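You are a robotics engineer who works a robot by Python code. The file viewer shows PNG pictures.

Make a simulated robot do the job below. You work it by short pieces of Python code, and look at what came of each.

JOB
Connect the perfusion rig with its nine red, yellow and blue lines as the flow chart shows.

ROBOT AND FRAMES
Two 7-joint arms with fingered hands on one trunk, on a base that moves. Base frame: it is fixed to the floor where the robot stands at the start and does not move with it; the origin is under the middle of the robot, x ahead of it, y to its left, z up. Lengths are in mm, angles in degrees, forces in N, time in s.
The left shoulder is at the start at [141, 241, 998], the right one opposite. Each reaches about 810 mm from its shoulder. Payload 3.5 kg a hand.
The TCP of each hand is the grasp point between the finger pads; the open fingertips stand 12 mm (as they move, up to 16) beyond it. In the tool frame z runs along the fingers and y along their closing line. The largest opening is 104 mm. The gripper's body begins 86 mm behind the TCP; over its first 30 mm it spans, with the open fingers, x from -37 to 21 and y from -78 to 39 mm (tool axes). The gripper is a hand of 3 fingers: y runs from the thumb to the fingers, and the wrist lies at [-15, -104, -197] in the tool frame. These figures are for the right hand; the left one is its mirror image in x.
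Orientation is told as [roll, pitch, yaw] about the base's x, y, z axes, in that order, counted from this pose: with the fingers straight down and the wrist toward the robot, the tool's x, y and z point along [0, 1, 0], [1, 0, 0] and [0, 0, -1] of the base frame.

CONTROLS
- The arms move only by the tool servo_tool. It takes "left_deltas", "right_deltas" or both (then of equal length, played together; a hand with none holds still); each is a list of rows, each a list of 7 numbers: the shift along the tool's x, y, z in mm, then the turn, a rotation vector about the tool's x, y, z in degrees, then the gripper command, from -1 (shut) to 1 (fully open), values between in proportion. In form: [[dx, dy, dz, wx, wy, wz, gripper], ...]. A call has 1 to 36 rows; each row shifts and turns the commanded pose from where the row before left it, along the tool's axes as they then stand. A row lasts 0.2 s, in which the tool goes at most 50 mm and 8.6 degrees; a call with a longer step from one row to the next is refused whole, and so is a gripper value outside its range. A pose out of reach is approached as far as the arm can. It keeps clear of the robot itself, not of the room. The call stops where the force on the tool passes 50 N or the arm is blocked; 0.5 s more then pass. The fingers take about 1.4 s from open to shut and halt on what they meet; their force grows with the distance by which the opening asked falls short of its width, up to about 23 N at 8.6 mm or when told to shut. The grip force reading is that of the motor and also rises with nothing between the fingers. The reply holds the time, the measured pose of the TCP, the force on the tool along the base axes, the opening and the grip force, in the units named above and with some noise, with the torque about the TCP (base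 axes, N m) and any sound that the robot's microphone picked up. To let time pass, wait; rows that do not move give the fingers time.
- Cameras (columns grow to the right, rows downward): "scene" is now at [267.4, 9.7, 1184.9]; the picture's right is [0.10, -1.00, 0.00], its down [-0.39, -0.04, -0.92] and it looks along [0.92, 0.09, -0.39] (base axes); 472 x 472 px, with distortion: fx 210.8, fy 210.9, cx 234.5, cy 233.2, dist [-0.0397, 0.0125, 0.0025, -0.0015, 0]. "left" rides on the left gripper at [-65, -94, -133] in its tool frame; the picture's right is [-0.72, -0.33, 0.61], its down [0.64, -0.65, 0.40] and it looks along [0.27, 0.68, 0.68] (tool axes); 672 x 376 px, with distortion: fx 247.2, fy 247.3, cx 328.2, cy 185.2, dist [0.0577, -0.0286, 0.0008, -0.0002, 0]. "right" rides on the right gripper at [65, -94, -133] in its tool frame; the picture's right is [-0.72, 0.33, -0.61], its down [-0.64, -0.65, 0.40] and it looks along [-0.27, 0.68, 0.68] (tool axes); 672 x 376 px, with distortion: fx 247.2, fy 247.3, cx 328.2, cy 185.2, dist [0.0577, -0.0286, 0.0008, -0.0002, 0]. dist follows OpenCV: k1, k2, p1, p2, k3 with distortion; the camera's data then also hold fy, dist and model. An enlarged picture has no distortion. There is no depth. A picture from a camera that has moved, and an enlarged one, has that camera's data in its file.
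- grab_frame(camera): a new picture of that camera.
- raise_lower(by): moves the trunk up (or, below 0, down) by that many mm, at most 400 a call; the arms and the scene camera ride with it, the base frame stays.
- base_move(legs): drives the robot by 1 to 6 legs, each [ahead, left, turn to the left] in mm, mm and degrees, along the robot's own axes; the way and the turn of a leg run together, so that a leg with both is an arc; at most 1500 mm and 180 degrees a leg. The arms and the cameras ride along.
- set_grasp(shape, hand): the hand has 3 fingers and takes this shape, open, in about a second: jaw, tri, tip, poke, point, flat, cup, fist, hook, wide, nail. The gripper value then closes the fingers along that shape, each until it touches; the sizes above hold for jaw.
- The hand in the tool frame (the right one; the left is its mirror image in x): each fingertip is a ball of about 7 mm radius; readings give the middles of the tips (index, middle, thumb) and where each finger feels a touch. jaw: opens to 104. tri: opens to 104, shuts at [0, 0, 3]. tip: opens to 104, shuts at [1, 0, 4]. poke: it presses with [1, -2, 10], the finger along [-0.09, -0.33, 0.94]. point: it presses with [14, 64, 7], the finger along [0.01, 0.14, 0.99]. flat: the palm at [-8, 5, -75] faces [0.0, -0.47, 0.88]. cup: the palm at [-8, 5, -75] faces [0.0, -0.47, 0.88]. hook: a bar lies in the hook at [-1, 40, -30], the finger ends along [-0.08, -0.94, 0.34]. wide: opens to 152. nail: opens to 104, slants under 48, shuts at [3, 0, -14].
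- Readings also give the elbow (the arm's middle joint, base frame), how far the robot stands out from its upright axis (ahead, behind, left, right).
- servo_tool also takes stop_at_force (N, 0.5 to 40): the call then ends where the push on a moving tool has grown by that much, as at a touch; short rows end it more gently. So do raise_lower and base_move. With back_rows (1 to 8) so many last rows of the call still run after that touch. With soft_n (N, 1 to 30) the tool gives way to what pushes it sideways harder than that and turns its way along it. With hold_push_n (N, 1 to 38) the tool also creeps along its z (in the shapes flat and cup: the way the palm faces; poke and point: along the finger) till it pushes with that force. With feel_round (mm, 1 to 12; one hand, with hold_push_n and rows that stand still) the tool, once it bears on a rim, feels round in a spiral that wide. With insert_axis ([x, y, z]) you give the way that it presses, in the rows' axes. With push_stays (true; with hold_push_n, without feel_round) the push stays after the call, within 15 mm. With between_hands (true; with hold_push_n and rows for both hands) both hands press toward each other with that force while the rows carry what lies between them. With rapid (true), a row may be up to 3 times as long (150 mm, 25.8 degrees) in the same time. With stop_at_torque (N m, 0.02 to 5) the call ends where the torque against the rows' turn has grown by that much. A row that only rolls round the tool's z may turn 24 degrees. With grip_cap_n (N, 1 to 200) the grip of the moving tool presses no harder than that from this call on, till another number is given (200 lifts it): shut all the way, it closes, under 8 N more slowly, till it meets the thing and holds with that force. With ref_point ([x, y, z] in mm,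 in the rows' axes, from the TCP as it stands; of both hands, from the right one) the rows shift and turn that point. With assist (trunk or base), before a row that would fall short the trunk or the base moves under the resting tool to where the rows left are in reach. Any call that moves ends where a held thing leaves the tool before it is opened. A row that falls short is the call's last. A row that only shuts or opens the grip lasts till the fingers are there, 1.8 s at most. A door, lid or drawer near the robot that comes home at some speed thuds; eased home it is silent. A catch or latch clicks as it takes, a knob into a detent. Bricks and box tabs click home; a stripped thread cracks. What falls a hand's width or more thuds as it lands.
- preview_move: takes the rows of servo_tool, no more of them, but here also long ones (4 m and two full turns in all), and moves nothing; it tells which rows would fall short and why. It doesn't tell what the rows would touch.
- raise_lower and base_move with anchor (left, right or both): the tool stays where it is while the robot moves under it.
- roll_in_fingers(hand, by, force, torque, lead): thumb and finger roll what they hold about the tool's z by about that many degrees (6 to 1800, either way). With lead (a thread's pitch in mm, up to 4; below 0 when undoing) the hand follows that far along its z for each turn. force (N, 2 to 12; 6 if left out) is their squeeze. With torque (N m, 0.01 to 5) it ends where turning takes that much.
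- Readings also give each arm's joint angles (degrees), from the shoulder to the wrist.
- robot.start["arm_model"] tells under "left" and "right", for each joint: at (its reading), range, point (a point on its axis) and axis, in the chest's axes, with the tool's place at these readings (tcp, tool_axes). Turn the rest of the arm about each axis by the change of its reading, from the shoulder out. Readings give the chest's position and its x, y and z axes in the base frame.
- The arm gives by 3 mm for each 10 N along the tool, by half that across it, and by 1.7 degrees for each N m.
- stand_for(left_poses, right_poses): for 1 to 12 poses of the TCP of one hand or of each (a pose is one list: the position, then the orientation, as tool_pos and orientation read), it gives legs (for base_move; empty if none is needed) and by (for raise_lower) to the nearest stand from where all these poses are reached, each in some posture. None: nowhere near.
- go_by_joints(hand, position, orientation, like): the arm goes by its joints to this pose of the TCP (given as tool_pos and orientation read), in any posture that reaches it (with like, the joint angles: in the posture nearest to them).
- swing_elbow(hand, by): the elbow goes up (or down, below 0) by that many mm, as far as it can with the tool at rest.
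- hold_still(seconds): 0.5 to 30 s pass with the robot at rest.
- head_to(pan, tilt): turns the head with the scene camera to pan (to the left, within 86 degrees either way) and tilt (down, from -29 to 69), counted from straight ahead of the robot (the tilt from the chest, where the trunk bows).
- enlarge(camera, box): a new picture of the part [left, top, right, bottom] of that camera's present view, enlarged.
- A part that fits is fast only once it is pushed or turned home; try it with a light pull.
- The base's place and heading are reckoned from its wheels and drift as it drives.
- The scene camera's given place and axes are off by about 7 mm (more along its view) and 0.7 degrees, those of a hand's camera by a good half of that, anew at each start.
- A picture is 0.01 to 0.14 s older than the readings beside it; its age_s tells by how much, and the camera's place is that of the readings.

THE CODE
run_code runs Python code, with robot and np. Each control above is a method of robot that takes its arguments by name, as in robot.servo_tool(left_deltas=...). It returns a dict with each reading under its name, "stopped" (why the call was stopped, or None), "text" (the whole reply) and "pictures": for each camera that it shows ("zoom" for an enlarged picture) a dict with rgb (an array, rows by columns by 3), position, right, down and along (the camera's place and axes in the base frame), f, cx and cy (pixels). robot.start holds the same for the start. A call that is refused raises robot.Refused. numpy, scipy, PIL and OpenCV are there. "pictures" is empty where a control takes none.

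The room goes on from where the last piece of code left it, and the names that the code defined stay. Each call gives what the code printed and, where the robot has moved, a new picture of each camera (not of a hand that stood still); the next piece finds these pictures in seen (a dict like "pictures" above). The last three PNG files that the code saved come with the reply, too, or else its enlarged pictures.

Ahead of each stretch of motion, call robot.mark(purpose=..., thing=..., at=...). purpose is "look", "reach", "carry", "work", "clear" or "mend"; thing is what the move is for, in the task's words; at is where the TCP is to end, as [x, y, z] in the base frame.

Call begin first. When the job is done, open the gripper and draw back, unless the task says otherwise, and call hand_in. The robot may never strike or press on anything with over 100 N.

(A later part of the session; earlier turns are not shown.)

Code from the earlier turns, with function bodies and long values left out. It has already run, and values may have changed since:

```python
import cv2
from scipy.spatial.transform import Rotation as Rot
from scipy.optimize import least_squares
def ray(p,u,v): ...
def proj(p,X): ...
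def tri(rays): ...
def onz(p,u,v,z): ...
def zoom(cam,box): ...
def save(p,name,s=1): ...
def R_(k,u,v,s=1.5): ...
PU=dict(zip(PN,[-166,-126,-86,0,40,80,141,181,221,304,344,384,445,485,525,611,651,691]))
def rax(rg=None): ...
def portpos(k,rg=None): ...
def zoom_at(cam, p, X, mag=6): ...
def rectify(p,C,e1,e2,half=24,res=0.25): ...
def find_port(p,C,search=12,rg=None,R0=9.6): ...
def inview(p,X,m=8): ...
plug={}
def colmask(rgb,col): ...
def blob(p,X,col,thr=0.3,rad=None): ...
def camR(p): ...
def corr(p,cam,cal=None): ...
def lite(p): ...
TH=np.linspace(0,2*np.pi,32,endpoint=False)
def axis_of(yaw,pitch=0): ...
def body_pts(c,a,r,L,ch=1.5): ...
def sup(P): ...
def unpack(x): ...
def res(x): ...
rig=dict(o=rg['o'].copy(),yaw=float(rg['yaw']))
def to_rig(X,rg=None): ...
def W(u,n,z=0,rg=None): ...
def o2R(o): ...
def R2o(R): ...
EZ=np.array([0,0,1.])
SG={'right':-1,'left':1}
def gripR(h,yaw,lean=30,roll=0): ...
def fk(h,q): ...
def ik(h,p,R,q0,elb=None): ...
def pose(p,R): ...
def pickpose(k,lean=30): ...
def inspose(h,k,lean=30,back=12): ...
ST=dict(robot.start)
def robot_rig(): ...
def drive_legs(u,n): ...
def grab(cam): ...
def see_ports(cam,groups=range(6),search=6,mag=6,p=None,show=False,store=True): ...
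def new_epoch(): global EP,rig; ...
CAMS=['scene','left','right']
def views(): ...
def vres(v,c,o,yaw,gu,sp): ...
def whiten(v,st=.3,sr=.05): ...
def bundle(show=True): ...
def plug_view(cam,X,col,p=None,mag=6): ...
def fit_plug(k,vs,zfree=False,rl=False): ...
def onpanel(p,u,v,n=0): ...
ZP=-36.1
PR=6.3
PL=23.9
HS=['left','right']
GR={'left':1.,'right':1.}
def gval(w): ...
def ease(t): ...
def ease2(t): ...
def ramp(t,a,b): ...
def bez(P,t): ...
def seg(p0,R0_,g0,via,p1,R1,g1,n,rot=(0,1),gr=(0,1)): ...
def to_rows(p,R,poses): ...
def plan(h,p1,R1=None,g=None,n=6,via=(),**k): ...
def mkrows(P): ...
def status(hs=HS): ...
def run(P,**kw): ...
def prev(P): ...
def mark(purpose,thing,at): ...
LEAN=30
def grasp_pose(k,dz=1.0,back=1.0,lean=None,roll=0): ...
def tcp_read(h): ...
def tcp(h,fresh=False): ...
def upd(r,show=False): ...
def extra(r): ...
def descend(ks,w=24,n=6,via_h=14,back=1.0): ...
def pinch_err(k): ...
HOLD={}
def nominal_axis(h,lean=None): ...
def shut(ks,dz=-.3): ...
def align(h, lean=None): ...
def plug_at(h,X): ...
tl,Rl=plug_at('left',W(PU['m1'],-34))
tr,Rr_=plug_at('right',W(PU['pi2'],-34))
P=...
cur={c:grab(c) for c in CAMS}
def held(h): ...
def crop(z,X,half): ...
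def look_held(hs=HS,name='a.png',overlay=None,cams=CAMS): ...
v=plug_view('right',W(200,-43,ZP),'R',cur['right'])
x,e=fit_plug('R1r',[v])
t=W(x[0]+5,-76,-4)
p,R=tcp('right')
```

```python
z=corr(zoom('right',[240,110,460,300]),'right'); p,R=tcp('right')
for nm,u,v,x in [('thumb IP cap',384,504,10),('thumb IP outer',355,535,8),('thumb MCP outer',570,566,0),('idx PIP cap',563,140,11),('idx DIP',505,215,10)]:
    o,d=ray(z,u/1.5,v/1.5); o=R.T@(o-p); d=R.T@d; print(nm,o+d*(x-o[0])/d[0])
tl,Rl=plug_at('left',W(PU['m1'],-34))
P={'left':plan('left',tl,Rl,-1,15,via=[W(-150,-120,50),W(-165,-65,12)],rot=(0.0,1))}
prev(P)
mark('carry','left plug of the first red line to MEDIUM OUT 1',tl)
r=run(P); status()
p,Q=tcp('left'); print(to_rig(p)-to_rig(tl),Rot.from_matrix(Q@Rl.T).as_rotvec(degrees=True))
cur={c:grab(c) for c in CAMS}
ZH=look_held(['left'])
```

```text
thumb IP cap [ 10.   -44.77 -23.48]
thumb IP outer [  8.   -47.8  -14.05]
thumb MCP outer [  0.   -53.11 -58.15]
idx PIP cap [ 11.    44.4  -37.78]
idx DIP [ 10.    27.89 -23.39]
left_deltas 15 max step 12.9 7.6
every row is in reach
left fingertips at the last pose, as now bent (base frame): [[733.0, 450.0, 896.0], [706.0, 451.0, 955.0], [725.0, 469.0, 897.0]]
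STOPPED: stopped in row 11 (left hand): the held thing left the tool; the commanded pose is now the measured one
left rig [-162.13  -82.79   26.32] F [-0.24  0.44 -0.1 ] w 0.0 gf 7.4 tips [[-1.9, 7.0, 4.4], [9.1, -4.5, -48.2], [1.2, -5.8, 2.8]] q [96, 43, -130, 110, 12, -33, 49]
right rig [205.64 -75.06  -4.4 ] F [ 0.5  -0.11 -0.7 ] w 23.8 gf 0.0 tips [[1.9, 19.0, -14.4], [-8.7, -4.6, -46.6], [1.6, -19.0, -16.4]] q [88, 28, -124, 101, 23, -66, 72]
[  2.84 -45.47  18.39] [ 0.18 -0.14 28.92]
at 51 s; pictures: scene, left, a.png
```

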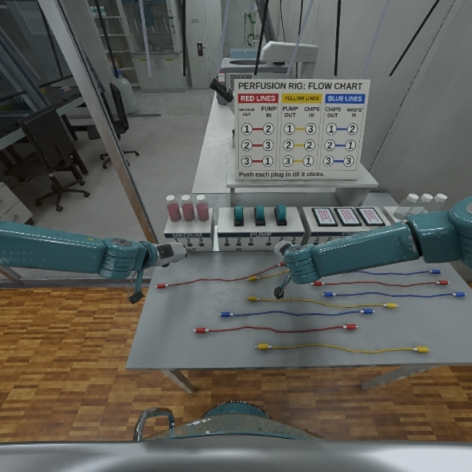

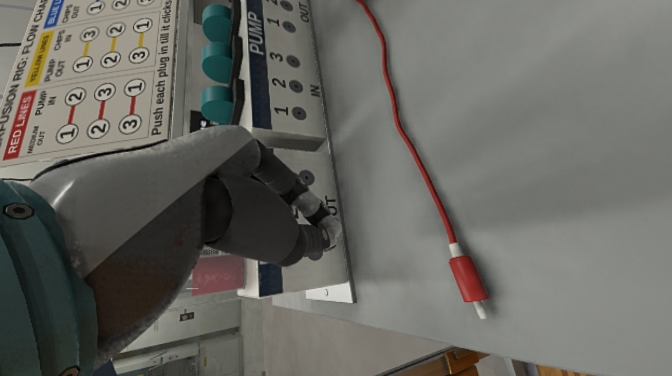

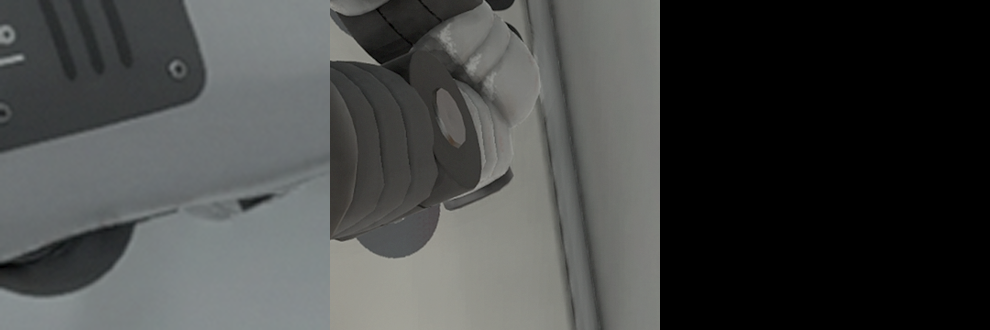

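```python
pl_=corr(cur['left'],'left'); X=onz(pl_,467,279,rig['o'][2]+ZP); print(to_rig(X))
plug['R1l']=dict(r=to_rig(X),yaw=100.)
v=plug_view('left',X,'R',cur['left']); x,e=fit_plug('R1l',[v]); print(x,e); plug['R1l']=dict(r=np.array([x[0],x[1],ZP]),yaw=float(x[2]))
v=plug_view('right',W(199,-47,ZP),'R',cur['right']); x,e=fit_plug('R1r',[v]); print(x,e); plug['R1r']=dict(r=np.array([x[0],x[1],ZP]),yaw=float(x[2]))
PINS={'right':np.array([2.,-1.,-15.]),'left':np.array([-2.,-1.,-15.])}
def hand_of(k): return 'left' if k[2]=='l' else 'right'
def grasp_pose(k,dz=2.0,back=2.0,lean=None,roll=0,side=0):
    h=hand_of(k); y=plug[k]['yaw']+rig['yaw']; R=gripR(h,y,lean or LEAN,roll)
    return W(*plug[k]['r'])-axis_of(y)*back+EZ*dz+R[:,1]*side-R@PINS[h],R
def pinch_err(k):
    h=hand_of(k); p,R=tcp(h); a=axis_of(plug[k]['yaw']+rig['yaw']); d=p+R@PINS[h]-W(*plug[k]['r'])
    return np.array([d@a,d@R[:,1],d[2]])
t,R=grasp_pose('R1l',dz=20)
mark('mend','left plug of the first red line',grasp_pose('R1l')[0])
r=upd(robot.set_grasp(shape='nail',hand='left')); GR['left']=1.
P={'left':plan('left',t,R,gval(23),12,via=[t+EZ*35],rot=(0,1),gr=(0,.6))}
prev(P); r=run(P); status(['left']); print(pinch_err('R1l'))
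v=plug_view('left',W(*plug['R1l']['r']),'R'); print(fit_plug('R1l',[v]))
save(zoom('left',[212,110,432,300]),'a.png',1.5)
```

```text
[-199.44 -133.44  -36.1 ]
[-198.73 -133.91   97.65  -36.1     6.3    23.9 ] 0.17872754958663709
[187.82 -54.52 -68.38 -36.1    6.3   23.9 ] 0.057611828364285175
left_deltas 12 max step 10.0 7.4
every row is in reach
left fingertips at the last pose, as now bent (base frame): [[671.0, 488.0, 859.0], [628.0, 441.0, 907.0], [573.0, 426.0, 860.0]]
left rig [-205.09 -135.62  -29.04] F [ 0.35  0.28 -0.2 ] w 22.6 gf 0.1 tips [[-3.3, 18.5, -12.9], [8.4, -3.6, -46.1], [-2.2, -19.1, -15.0]] q [75, 30, -113, 101, 28, -93, 87]
[-2.74 -1.85 19.03]
(array([-201.47, -132.37,   94.88,  -36.1 ,    6.3 ,   23.9 ]), 0.20221693103946745)
at 55 s; pictures: scene, left, a.png
```

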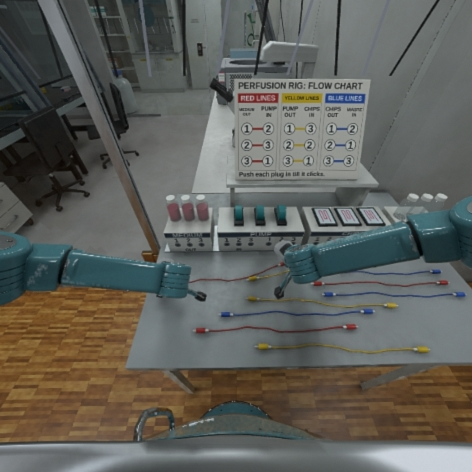

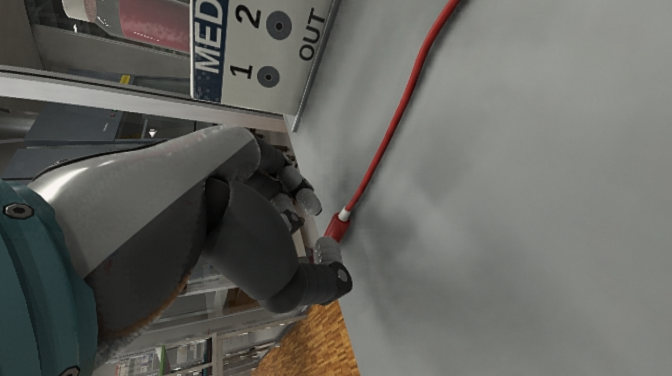

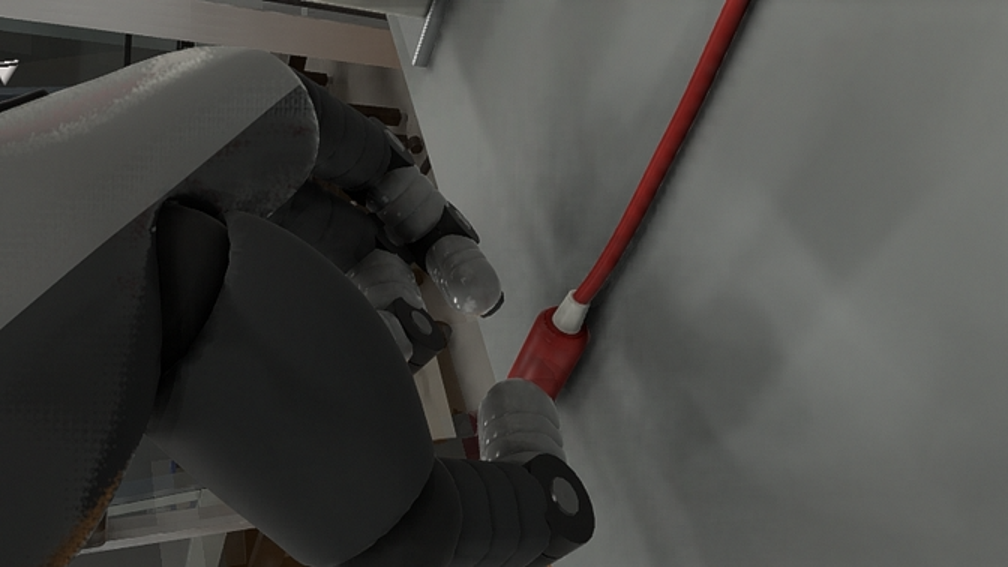

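```python
plug['R1l']=dict(r=np.array([-200.,-133.2,ZP]),yaw=96.5)
def descend(ks,w=23,n=4,via_h=8,back=2.0,dzt=3.0,side=0):
    P={}
    for k in ks:
        h=hand_of(k)
        pa,R1=grasp_pose(k,dz=dzt+3,back=back,side=side); p1,_=grasp_pose(k,dz=dzt-4.5,back=back,side=side); p0,Q0=tcp(h)
        g=GR[h] if abs(gval(w)-GR[h])<.065 else gval(w)
        P[h]=seg(p0,Q0,GR[h],[pa+EZ*via_h],pa,R1,g,n,rot=(0,.7),gr=(0,.5))+[(pa+(p1-pa)*i/3,R1,g) for i in range(1,4)]
    return P
r=run(descend(['R1l']),stop_at_force=3.0); status(['left']); print(pinch_err('R1l'))
save(zoom('left',[262,170,402,310]),'a.png',1.5)
```

```text
STOPPED: stopped in row 7 (left hand): the force on the tool changed by as much as was asked; the commanded pose now lies on the row's line, as far along as the tool got
left rig [-208.09 -132.12  -44.12] F [-0.72  0.1   1.1 ] w 23.6 gf 0.0 tips [[-2.2, 18.4, -14.2], [8.4, -3.6, -46.1], [-2.2, -19.1, -15.0]] q [74, 30, -113, 100, 26, -90, 87]
[-1.27  0.96  4.  ]
at 57 s; pictures: scene, left, a.png
```

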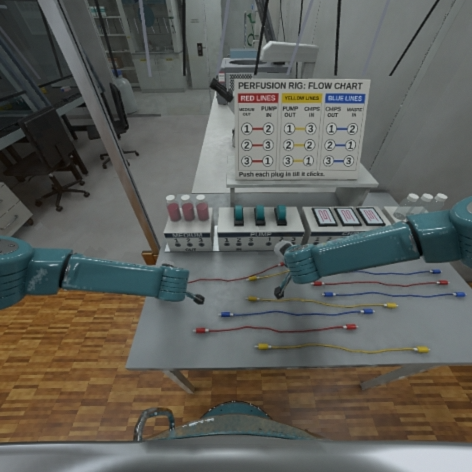

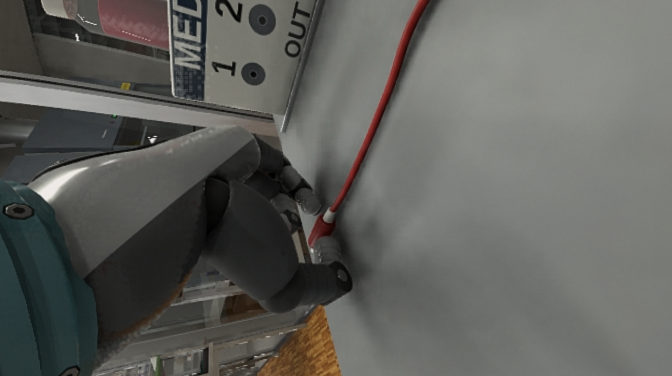

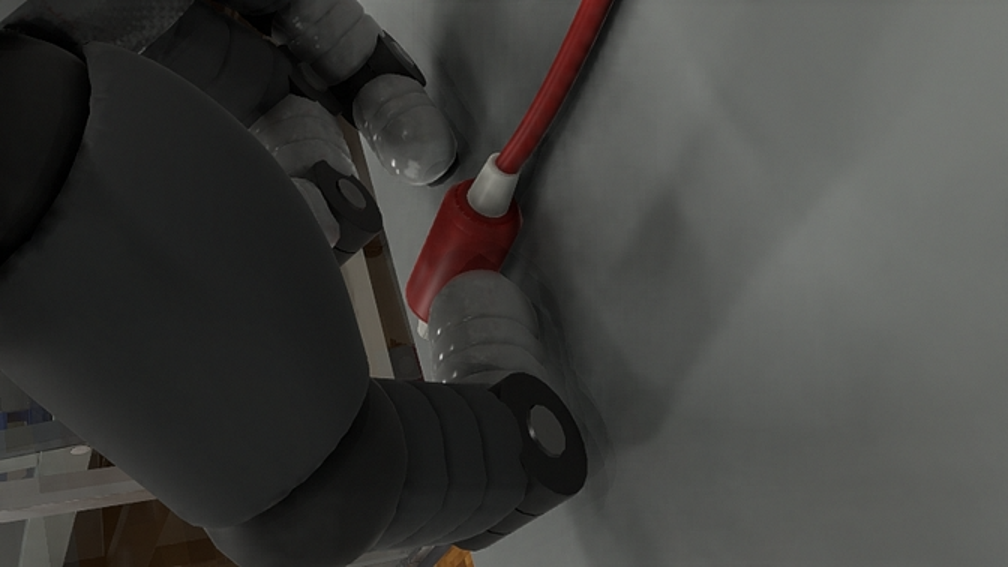

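```python
p,R=tcp('left'); g=GR['left']; dn=[float(v) for v in R.T@(-EZ)]
try:
    r=run({'left':[(p,R,g),(p,R,g),(p,R,-1)]},hold_push_n=3,insert_axis=dn,grip_cap_n=6)
except robot.Refused as e:
    print('refused',e); r=run({'left':[(p,R,g),(p,R,g),(p,R,-1)]},hold_push_n=3,grip_cap_n=6)
status(['left']); print(pinch_err('R1l'))
save(zoom('left',[262,170,402,310]),'a.png',1.5)
```

```text
> left_mean force: [0.29, 0.61, 2.67]
  > left_touch: [[-6.5, 9.1, -7.3], -, -]
  > right_mean force: [-0.06, -0.11, -0.13]
left rig [-207.98 -131.59  -44.38] F [-1.    0.22  3.3 ] w 16.3 gf 0.0 tips [[-2.9, 13.8, -13.7], [8.4, -3.6, -46.1], [-2.0, -14.3, -15.4]] q [74, 30, -113, 100, 25, -90, 87]
[-1.44  1.47  3.74]
at 58 s; pictures: scene, left, a.png
```

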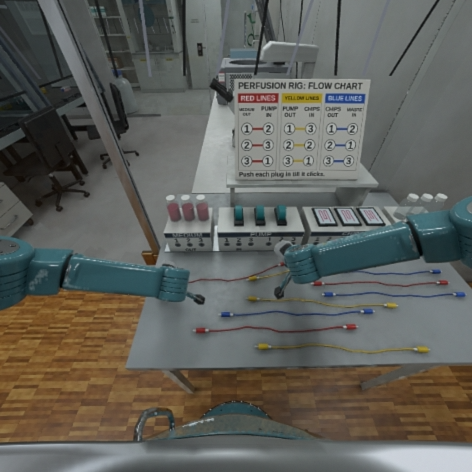

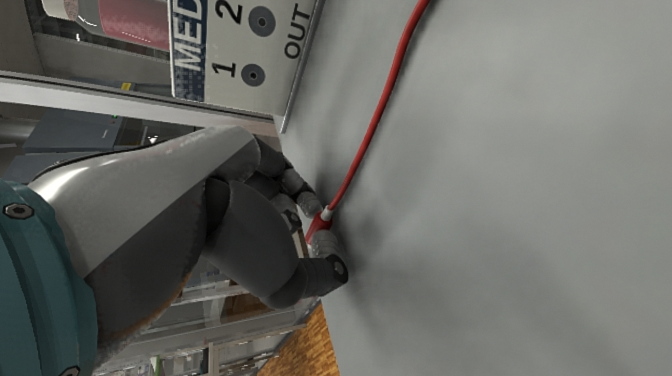

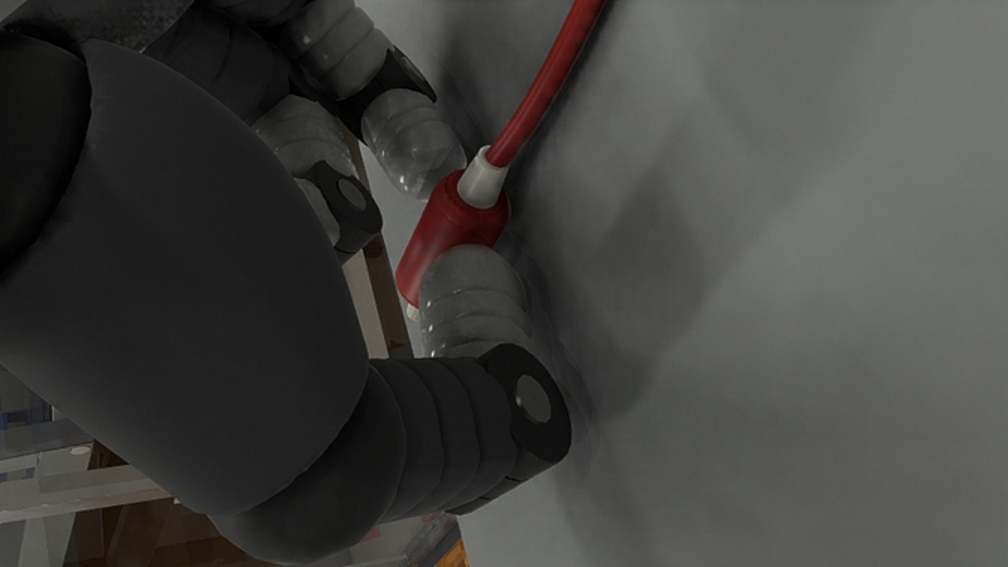

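```python
p,R=tcp('left')
r=run({'left':[(p,R,-1),(p,R,-1)]},hold_push_n=3,insert_axis=dn,grip_cap_n=10)
status(['left']); print(pinch_err('R1l'))
save(zoom('left',[262,170,402,310]),'a.png',1.5)
```

```text
> left_mean force: [0.78, 0.97, 3.71]
  > left_touch: [[-3.5, 5.9, -9.7], -, [-1.4, -6.6, -11.7]]
  > right_mean force: [0.3, -0.38, -0.06]
left rig [-207.95 -131.77  -44.4 ] F [0.32 0.73 3.9 ] w 9.6 gf 9.9 tips [[-2.5, 11.5, -14.6], [9.1, -3.9, -51.0], [-3.6, -12.3, -16.1]] q [74, 30, -113, 100, 25, -90, 87]
[-1.45  1.29  3.72]
at 59 s; pictures: scene, left, a.png
```

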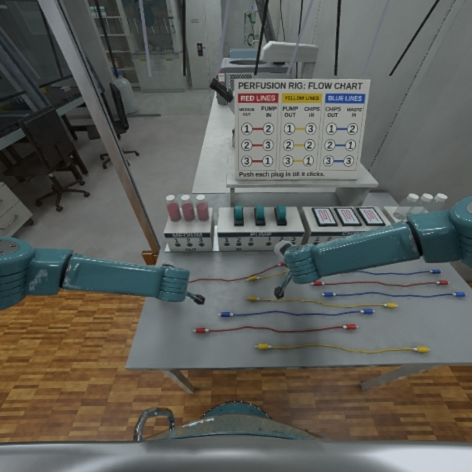

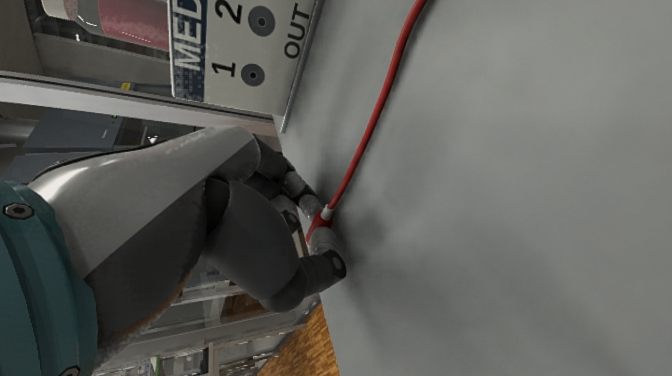

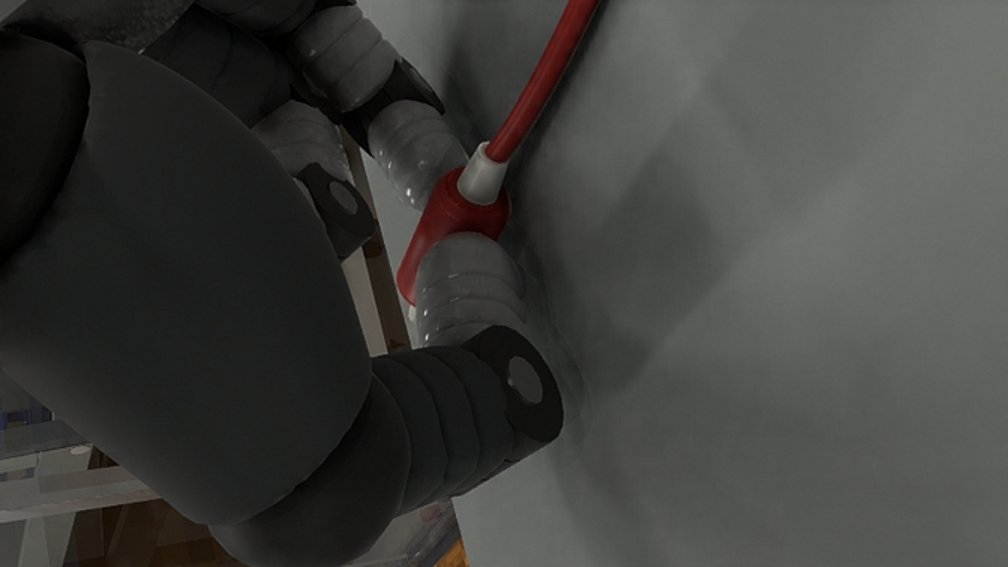

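```python
ZP=-35.2
for k in plug: plug[k]['r'][2]=ZP
def rec_hold(k):
    h=hand_of(k); p,R=tcp(h); c=R.T@(W(*plug[k]['r'])-p); T=np.array(ST[h+'_fingertips']); print(h,'plug in tool',c); c[1]=(T[0,1]+T[2,1])/2
    HOLD[h]=dict(c=c,a=nominal_axis(h),col=k[0],k=k)
rec_hold('R1l')
v=plug_view('right',W(*plug['R1r']['r']),'R'); x,e=fit_plug('R1r',[v]); print(x,e); plug['R1r']=dict(r=np.array([x[0],x[1],ZP]),yaw=float(x[2]))
mark('mend','right plug of the first red line',grasp_pose('R1r')[0])
r=run(descend(['R1r'],n=6,via_h=30,back=2.5,dzt=2.5),stop_at_force=3.0); status(['right']); print(pinch_err('R1r'))
save(zoom('right',[255,170,395,310]),'a.png',1.5)
```

```text
left plug in tool [ -2.14  -2.29 -11.84]
[187.79 -55.71 -67.8  -35.2    6.3   23.9 ] 0.06085142083357982
STOPPED: stopped in row 9 (right hand): the force on the tool changed by as much as was asked; the commanded pose now lies on the row's line, as far along as the tool got
  > left_touch: [[-1.2, 3.9, -9.4], -, [-1.2, -6.4, -12.5]]
  > right_touch: [[5.5, 15.7, -7.1], -, -]
right rig [193.49 -51.73 -43.78] F [-0.06  1.34  2.2 ] w 23.8 gf 0.0 tips [[2.9, 18.9, -13.8], [-8.7, -4.6, -46.6], [2.7, -20.1, -14.4]] q [82, 22, -122, 88, 22, -62, 71]
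[-2.44  0.49  3.42]
at 62 s; pictures: scene, right, a.png
```

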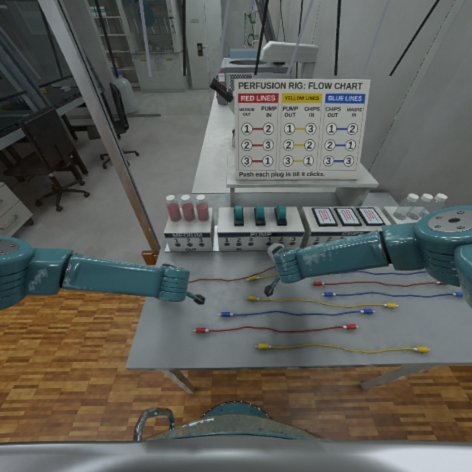

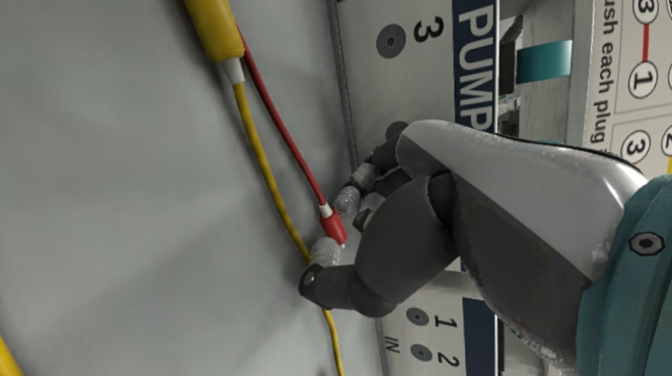

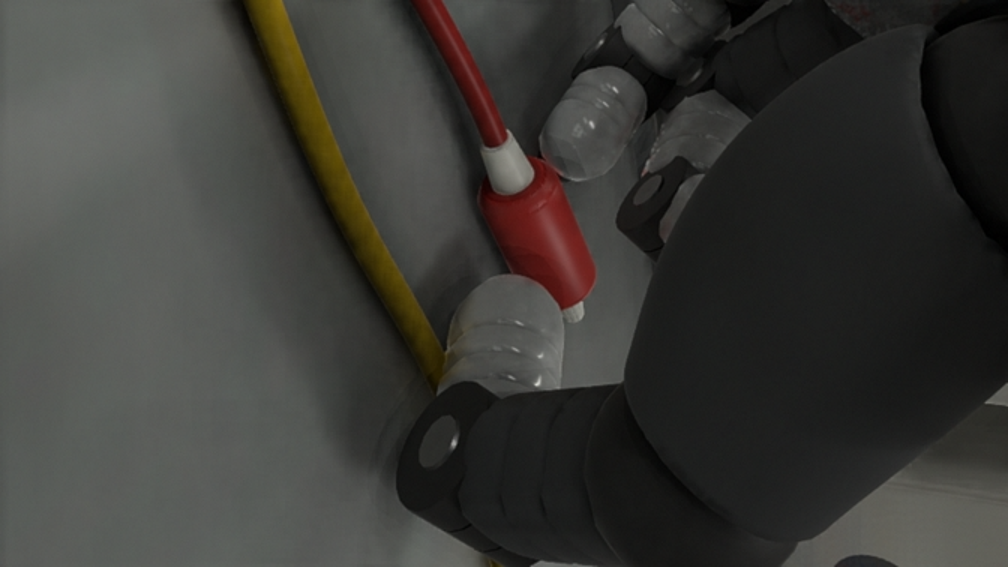

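```python
def shut(k,cap=10):
    h=hand_of(k); p,R=tcp(h)
    r=run({h:[(p,R,GR[h]),(p,R,-1),(p,R,-1)]},hold_push_n=3,insert_axis=[float(v) for v in R.T@(-EZ)],grip_cap_n=cap)
    rec_hold(k); return r
shut('R1r'); status(['right'])
mark('carry','first red line to MEDIUM OUT 1 and PUMP IN 2',W(PU['pi2'],-34))
P={h:[(tcp(h)[0]+EZ*d,tcp(h)[1],-1) for d in (5,13,22)] for h in HS}
r=run(P); status()
cur={c:grab(c) for c in CAMS}
save(zoom('right',[255,170,395,310]),'a.png',1.5); save(zoom('left',[262,170,402,310]),'b.png',1.5)
```

```text
> left_mean force: [-0.11, -0.03, 0.62]
  > left_touch: [[-3.1, 4.8, -12.1], -, [-1.3, -6.3, -15.9]]
  > right_mean force: [0.39, 0.3, 2.59]
  > right_touch: [[1.5, 4.5, -10.6], -, [0.4, -7.8, -11.2]]
right plug in tool [  1.45  -1.78 -10.63]
right rig [193.18 -51.55 -43.69] F [-0.22  1.96  3.  ] w 7.6 gf 9.9 tips [[2.4, 10.5, -14.8], [-8.8, -4.0, -51.4], [3.6, -13.2, -14.8]] q [82, 22, -122, 88, 22, -62, 71]
  > left_touch: [[-2.4, 4.8, -13.6], -, [-2.7, -7.0, -15.3]]
  > right_touch: [[2.7, 4.3, -13.0], -, [3.3, -8.7, -13.1]]
left rig [-207.53 -132.51  -21.98] F [0.53 0.2  0.9 ] w 8.3 gf 4.3 tips [[-2.7, 10.2, -13.8], [8.6, -3.7, -56.6], [-1.8, -13.0, -15.4]] q [76, 31, -112, 103, 27, -92, 86]
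right rig [192.12 -52.91 -22.66] F [-0.29 -0.42 -0.4 ] w 6.5 gf 4.7 tips [[4.1, 9.9, -12.8], [-8.9, -2.0, -57.2], [3.6, -13.2, -14.8]] q [84, 24, -121, 92, 24, -64, 70]
at 65 s; pictures: scene, right, left, a.png, b.png
```

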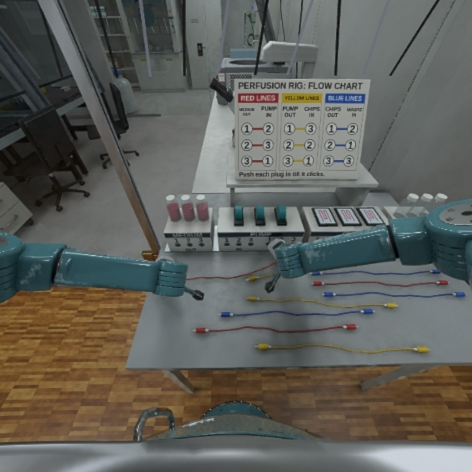

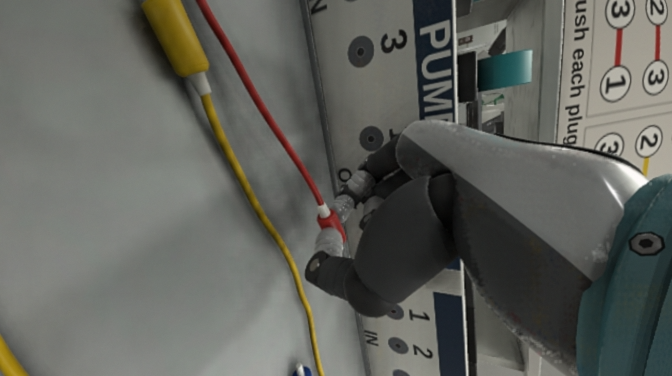

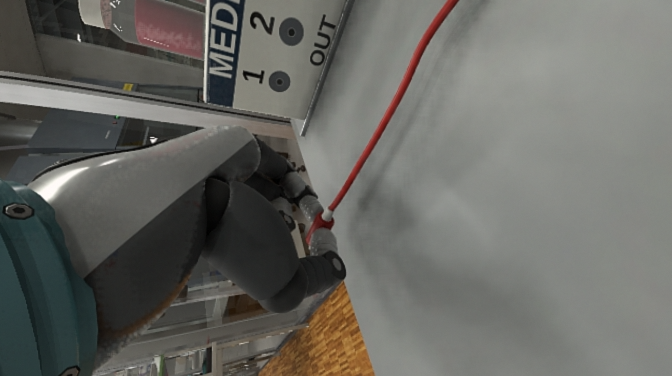

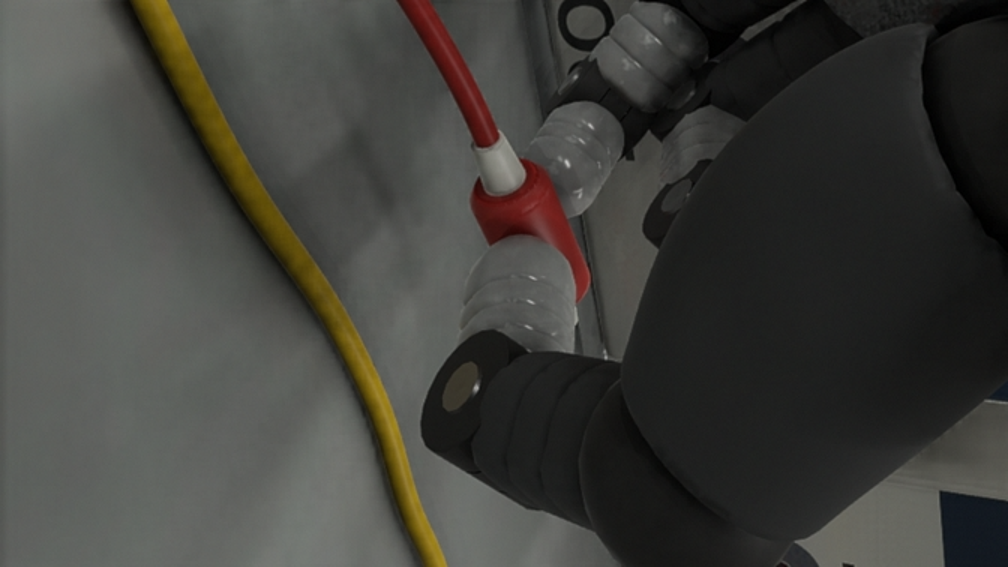

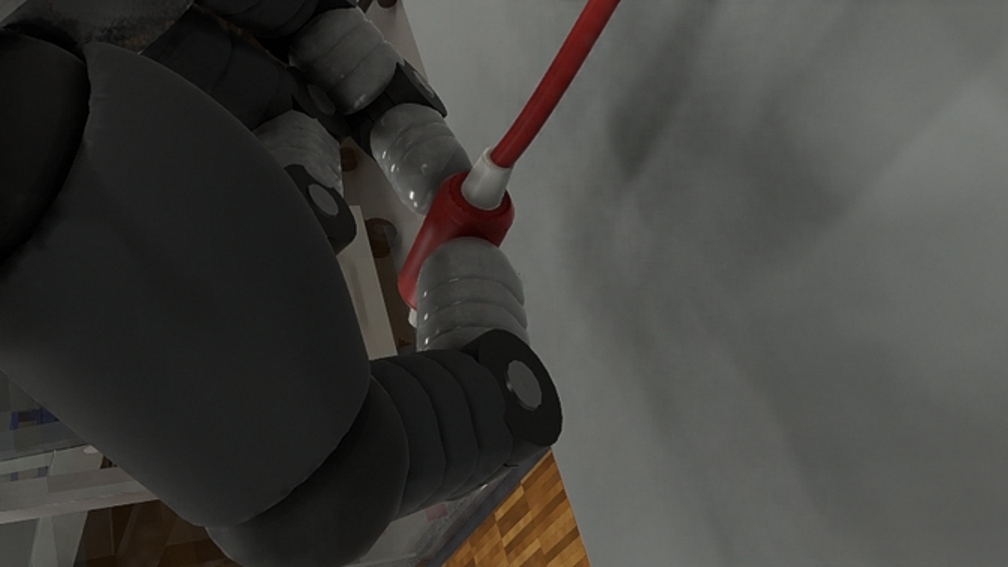

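```python
P={h:[(tcp(h)[0]+EZ*d,tcp(h)[1],-1) for d in (1,2,3)] for h in HS}
r=run(P,grip_cap_n=200); status()
save(zoom('right',[255,170,395,310]),'a.png',1.5); save(zoom('left',[262,170,402,310]),'b.png',1.5)
```

```text
> left_touch: [[-1.1, 5.3, -10.8], -, [-0.8, -7.5, -12.3]]
  > right_touch: [[1.3, 4.5, -11.2], -, [2.0, -6.9, -13.0]]
left rig [-207.92 -133.34  -18.72] F [-0.78  0.46 -0.2 ] w 8.5 gf 10.3 tips [[-4.1, 10.4, -13.8], [9.6, -2.7, -59.0], [-2.1, -12.7, -15.2]] q [76, 31, -112, 104, 27, -93, 86]
right rig [193.58 -50.47 -20.43] F [0.27 0.86 0.3 ] w 6.1 gf 10.4 tips [[4.1, 9.9, -12.8], [-8.9, -2.2, -57.7], [1.3, -13.1, -15.5]] q [84, 24, -121, 92, 24, -64, 70]
at 66 s; pictures: scene, left, a.png, b.png
```

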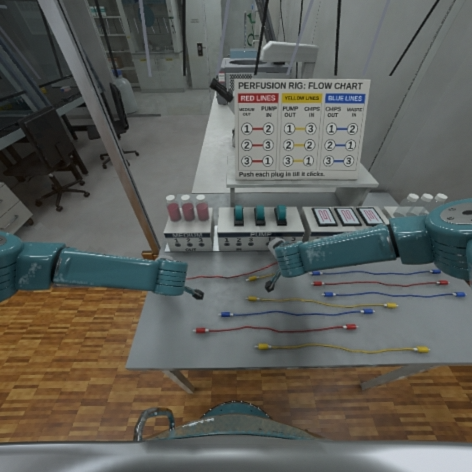

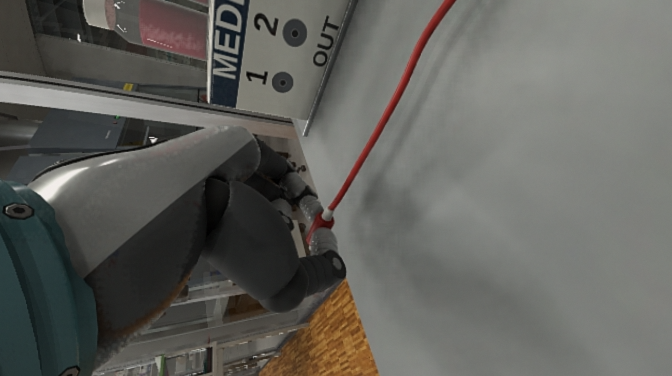

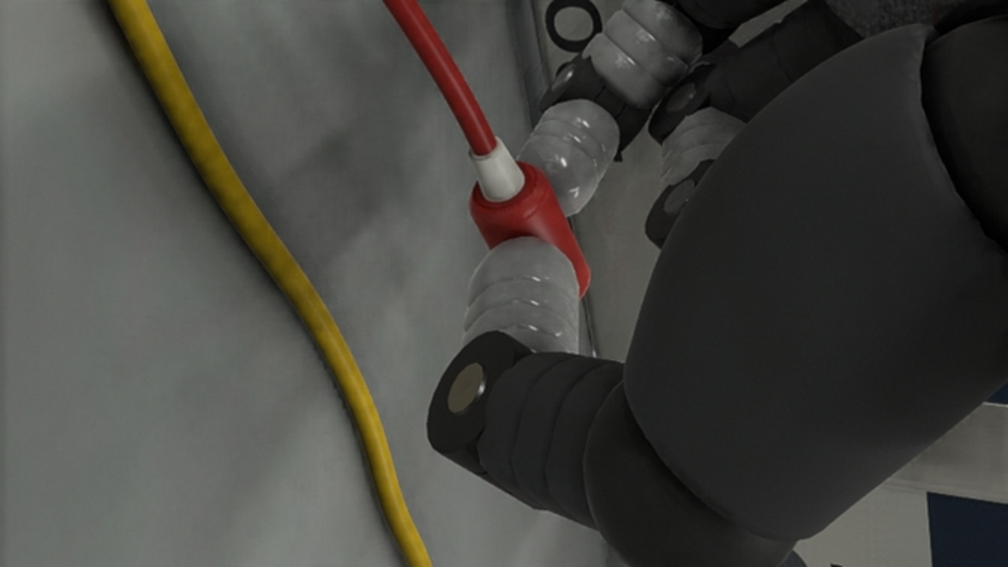

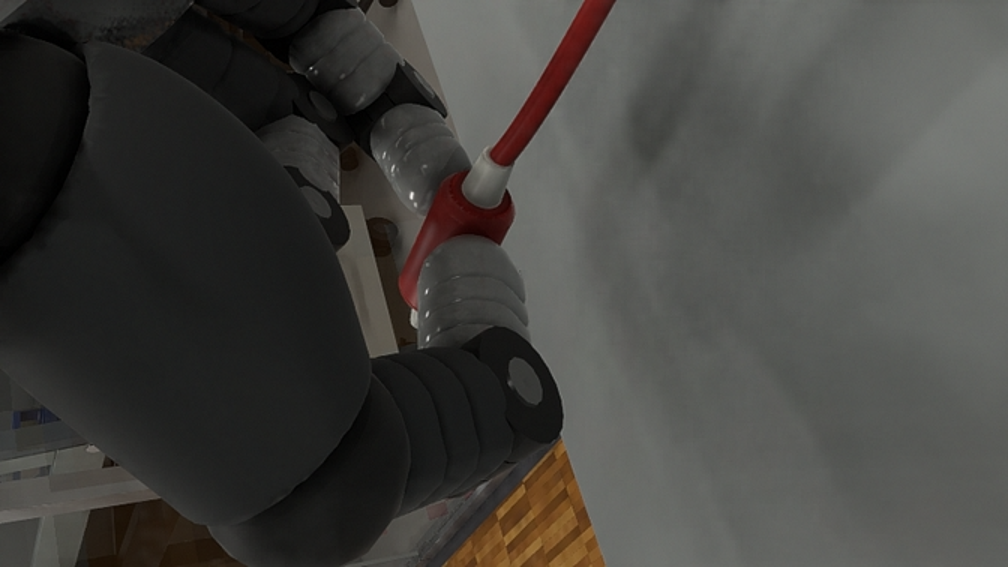

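```python
ROLL={'left':0,'right':0}
def align(h):
    R=gripR(h,rig['yaw'],LEAN,ROLL[h]); a=R@HOLD[h]['a']; en=rax()[1]; v=np.cross(a,en); s=np.linalg.norm(v)
    return (Rot.from_rotvec(v/s*np.arcsin(s)).as_matrix() if s>1e-9 else np.eye(3))@R
print('roll test: thumb side height for +20',[ (gripR(h,0,30,20)@np.array([0,-40,0]))[2] for h in HS])
tl,Rl=plug_at('left',W(PU['m1'],-34)); tr,Rr_=plug_at('right',W(PU['pi2'],-34))
P={'left':plan('left',tl,Rl,-1,18,via=[W(-190,-135,90),W(-165,-140,130),W(-165,-60,0)],rot=(0.0,.92)),
   'right':plan('right',tr,Rr_,-1,18,via=[W(185,-55,100),W(30,-190,160),W(40,-60,0)],rot=(0.05,.9))}
print([round(np.linalg.norm(a[0]-b[0])) for a,b in zip(P['left'],P['right'])])
prev(P)
r=run(P); status()
for h,t,R in [('left',tl,Rl),('right',tr,Rr_)]:
    p,Q=tcp(h); print(h,to_rig(p)-to_rig(t),Rot.from_matrix(Q@R.T).as_rotvec(degrees=True))
cur={c:grab(c) for c in CAMS}
ZH=look_held()
```

```text
roll test: thumb side height for +20 [np.float64(13.680805733026746), np.float64(13.680805733026746)]
[408, 404, 398, 388, 375, 357, 336, 308, 279, 254, 234, 221, 213, 208, 205, 204, 204, 203]
left_deltas 18 max step 16.6 7.6
right_deltas 18 max step 23.0 5.7
every row is in reach
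left fingertips at the last pose, as now bent (base frame): [[735.0, 449.0, 892.0], [719.0, 456.0, 937.0], [725.0, 470.0, 893.0]]
right fingertips at the last pose, as now bent (base frame): [[805.0, 281.0, 893.0], [798.0, 266.0, 938.0], [814.0, 261.0, 895.0]]
  > left_touch: [[-1.3, 5.2, -9.5], -, [-2.7, -7.3, -12.0]]
  > right_touch: [[1.4, 3.5, -10.4], -, [2.2, -8.0, -10.3]]
left rig [-163.64  -25.24   -8.48] F [0.2  0.46 0.2 ] w 7.3 gf 10.5 tips [[-4.1, 10.4, -13.8], [8.5, -2.2, -58.8], [-1.7, -12.0, -14.5]] q [95, 34, -139, 78, 22, 13, 26]
right rig [ 39.44 -26.98  -5.72] F [-0.58 -0.07  0.1 ] w 5.5 gf 10.3 tips [[2.8, 9.0, -13.3], [-8.4, -2.1, -58.8], [4.1, -13.2, -14.7]] q [93, 11, -135, 74, 29, -1, 32]
left [0.93 0.99 0.7 ] [-0.15  0.08  0.37]
right [0.76 0.44 2.76] [ 0.3  -0.18 -0.34]
at 70 s; pictures: scene, right, left, a.png
```

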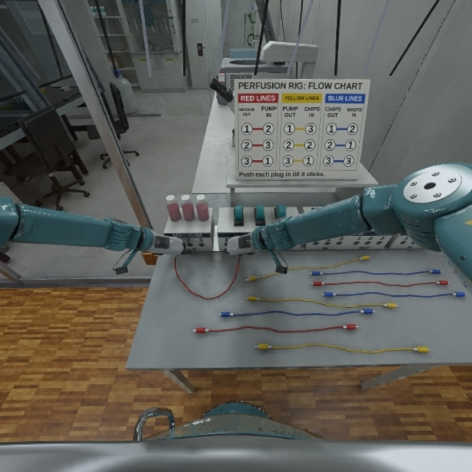

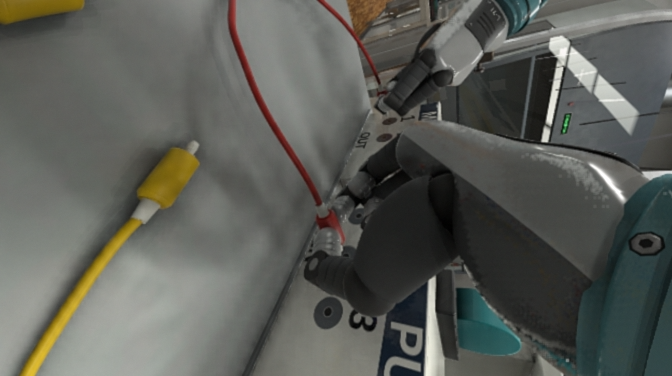

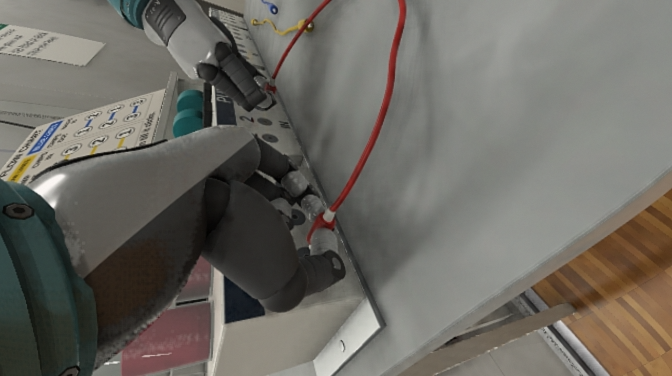

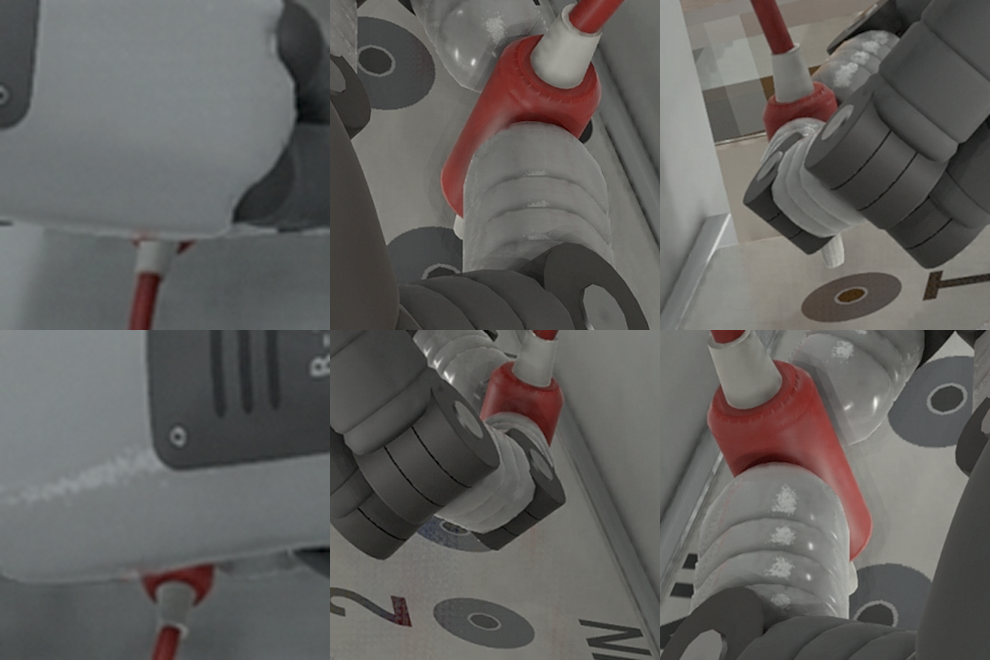

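```python
def held_views(h,cams=CAMS):
    X,a=held(h); vs=[]
    for cam in cams:
        p=corr(cur[cam],cam)
        if not inview(p,X,4): continue
        z=corr(zoom_at(cam,p,X+a*4,6),cam); sc=z['f']/((X-z['position'])@z['along'])
        m=(cv2.GaussianBlur(colmask(z['rgb'],HOLD[h]['col']),(0,0),.8)>(.33 if HOLD[h]['col']!='Y' else .4)).astype(np.uint8)
        pr=np.zeros_like(m); cv2.fillConvexPoly(pr,cv2.convexHull(proj(z,body_pts(X,a,PR+2,PL+4)).astype(np.int32)),1)
        n,lab,st,ce=cv2.connectedComponentsWithStats(m); keep=[i for i in range(1,n) if st[i,4]>2*sc*sc and pr[lab==i].mean()>.8]
        v=dict(cam=cam,z=z,sc=sc,s=None)
        if keep:
            yy,xx=np.nonzero(np.isin(lab,keep)); H=cv2.convexHull(np.c_[xx,yy].astype(np.int32))[:,0].astype(float)
            v['s']=(H@D2.T).max(0)+.5; v['area']=len(xx)/sc**2
        vs.append(v)
    return vs
T2=np.linspace(0,2*np.pi,72,endpoint=False); D2=np.stack([np.cos(T2),np.sin(T2)],1)
PINL=10.
def fit_held(h,vs,use=None,sig=(1.5,.7,1.5,5,5),upd_=True):
    p,R=tcp(h); c0=HOLD[h]['c'].copy(); a0=HOLD[h]['a']; T=np.array(ST[h+'_fingertips']); c0[1]=(T[0,1]+T[2,1])/2
    e1=np.array([0,1.,0]); e2=np.cross(a0,e1)*(-SG[h])*-1
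    e2=e2/np.linalg.norm(e2); e2*=np.sign(-e2[2])
    def model(x):
        a=a0+np.radians(x[3])*e1+np.radians(x[4])*e2; return c0+x[0]*a0+x[1]*e1+x[2]*e2,a/np.linalg.norm(a)
    use=[v for v in vs if v['s'] is not None and (use is None or v['cam'] in use)]
    def res(x,k):
        c,a=model(x); B=body_pts(p+R@c,R@a,PR,PL); o=[x/np.array(sig)]
        for v in use:
            d=((proj(v['z'],B)@D2.T).max(0)-v['s'])/v['sc']; s=.25 if v['cam']==h else .9
            o.append(np.where(d>0,k*np.sqrt(np.log1p((d/k)**2)/(1+(d/k/3)**2)**.0),d)/s*.5 if k>.3 else np.where(d>0,d/np.sqrt(1+(d/k)**2),d)/s*.5)
        return np.concatenate(o)
    x=np.zeros(5)
    for k in (.3,.2): x=least_squares(res,x,args=(k,),diff_step=None,x_scale=np.array(sig)).x
    c,a=model(x); print(h,'fit along,y,up,yaw,pitch',x,'c',c,'axis vs nominal (y,up) deg',np.degrees(a@e1).round(1),np.degrees(np.arcsin(a@np.array([SG[h]*np.sin(np.radians(LEAN)),0,-np.cos(np.radians(LEAN))]))).round(1))
    if upd_: HOLD[h]['c'],HOLD[h]['a']=c,a
    return c,a
def ring(c,a,r):
    e1=np.cross(a,EZ); e1/=np.linalg.norm(e1); e2=np.cross(a,e1); return c+r*(np.cos(TH)[:,None]*e1+np.sin(TH)[:,None]*e2)
def overlay(h,vs,port=None,size=330):
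    X,a=held(h); t=[]
    for cam in CAMS:
        v=[v for v in vs if v['cam']==cam]
        if not v: t.append(np.zeros((size,size,3),np.uint8)); continue
        v=v[0]; z=v['z']; half=int(min(28*v['sc'],200)); s=size/(2*half); c=np.round(proj(z,X+a*5))
        im=cv2.resize(crop(z,X+a*5,half),(size,size),interpolation=cv2.INTER_CUBIC); im=np.clip(255*(im/255.)**.7,0,255).astype(np.uint8)
        f=lambda Q:np.round((((np.atleast_2d(proj(z,Q))-c+half+.5)*s-.5))*8).astype(np.int32)
        cv2.polylines(im,[cv2.convexHull(f(body_pts(X,a,PR,PL)))],True,(0,255,0),1,cv2.LINE_AA,3)
        cv2.polylines(im,[cv2.convexHull(f(np.vstack([ring(X+a*PL/2,a,2.1),ring(X+a*(PL/2+PINL),a,1.6)])))],True,(0,255,255),1,cv2.LINE_AA,3)
        cv2.polylines(im,[f(ring(X-a*(PL/2+8),a,2.9))],True,(0,255,255),1,cv2.LINE_AA,3)
        if port: cv2.polylines(im,[f(ring(portpos(port),rax()[1],9.5))],True,(255,0,255),1,cv2.LINE_AA,3)
        t.append(im)
    return np.hstack(t)
for cam in CAMS: print(cam,see_ports(cam,groups=[0,1,2] if cam!='scene' else range(6),search=4,p=cur[cam]))
V=bundle()
HV={}
for h in HS:
    HV[h]=held_views(h); print([(v['cam'],round(v.get('area',0))) for v in HV[h]])
    fit_held(h,HV[h],use=[h],upd_=False); fit_held(h,HV[h])
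save(np.vstack([overlay('left',HV['left'],'m1'),overlay('right',HV['right'],'pi2')]),'a.png',1.4)
```

```text
scene {'m2': array([ 0.26, -0.07]), 'm3': array([ 0.23, -0.1 ]), 'ci1': array([ 0.41, -0.09]), 'ci2': array([ 0.47, -0.1 ]), 'ci3': array([ 0.4 , -0.13]), 'co1': array([ 0.31, -0.28]), 'co2': array([ 0.35, -0.3 ]), 'co3': array([ 0.31, -0.33]), 'w1': array([ 0.34, -0.33])}
left {'pi1': array([4. , 0.7]), 'pi2': array([4.54, 0.69])}
right {'m1': array([ 0.47, -0.41]), 'm2': array([ 0.51, -0.44]), 'pi3': array([-0.19, -0.59])}
chi2/n 0.25 270 views 13
scene [ 2.26  1.84 -0.15 -0.13 -0.36  0.23] +- [0.61 1.42 0.64 0.1  0.06 0.06]
left [ 3.35 -1.93 -3.41 -0.15  0.22 -0.34] +- [0.54 0.48 0.62 0.07 0.06 0.06]
right [-1.4   0.88  1.47  0.03 -0.4   0.19] +- [0.54 0.58 0.49 0.08 0.05 0.05]
z 891.63 0.59 {'gu': array([-164.86,  139.93,  299.79,  439.68,  604.48]), 'sp': 39.999682506027334} rig {'o': array([827.09, 323.64, 891.63]), 'yaw': 24.019011418167313} [0.34 0.42 0.08]
[('scene', 0), ('left', 129), ('right', 62)]
left fit along,y,up,yaw,pitch [ 0.31 -0.32 -1.09  2.69  1.62] c [ -2.42  -1.12 -10.74] axis vs nominal (y,up) deg 2.7 1.6
left fit along,y,up,yaw,pitch [ 0.68 -0.02 -1.35  2.12  2.09] c [ -2.22  -0.82 -10.33] axis vs nominal (y,up) deg 2.1 2.1
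[('scene', 35), ('left', 104), ('right', 154)]
right fit along,y,up,yaw,pitch [-1.65 -0.23 -1.76 -4.5   2.97] c [ 3.76 -2.33 -9.94] axis vs nominal (y,up) deg -4.5 3.0
right fit along,y,up,yaw,pitch [-2.7  -0.84 -1.01 -2.11  2.92] c [  4.29  -2.94 -11.11] axis vs nominal (y,up) deg -2.1 2.9
at 70 s; pictures: a.png
```

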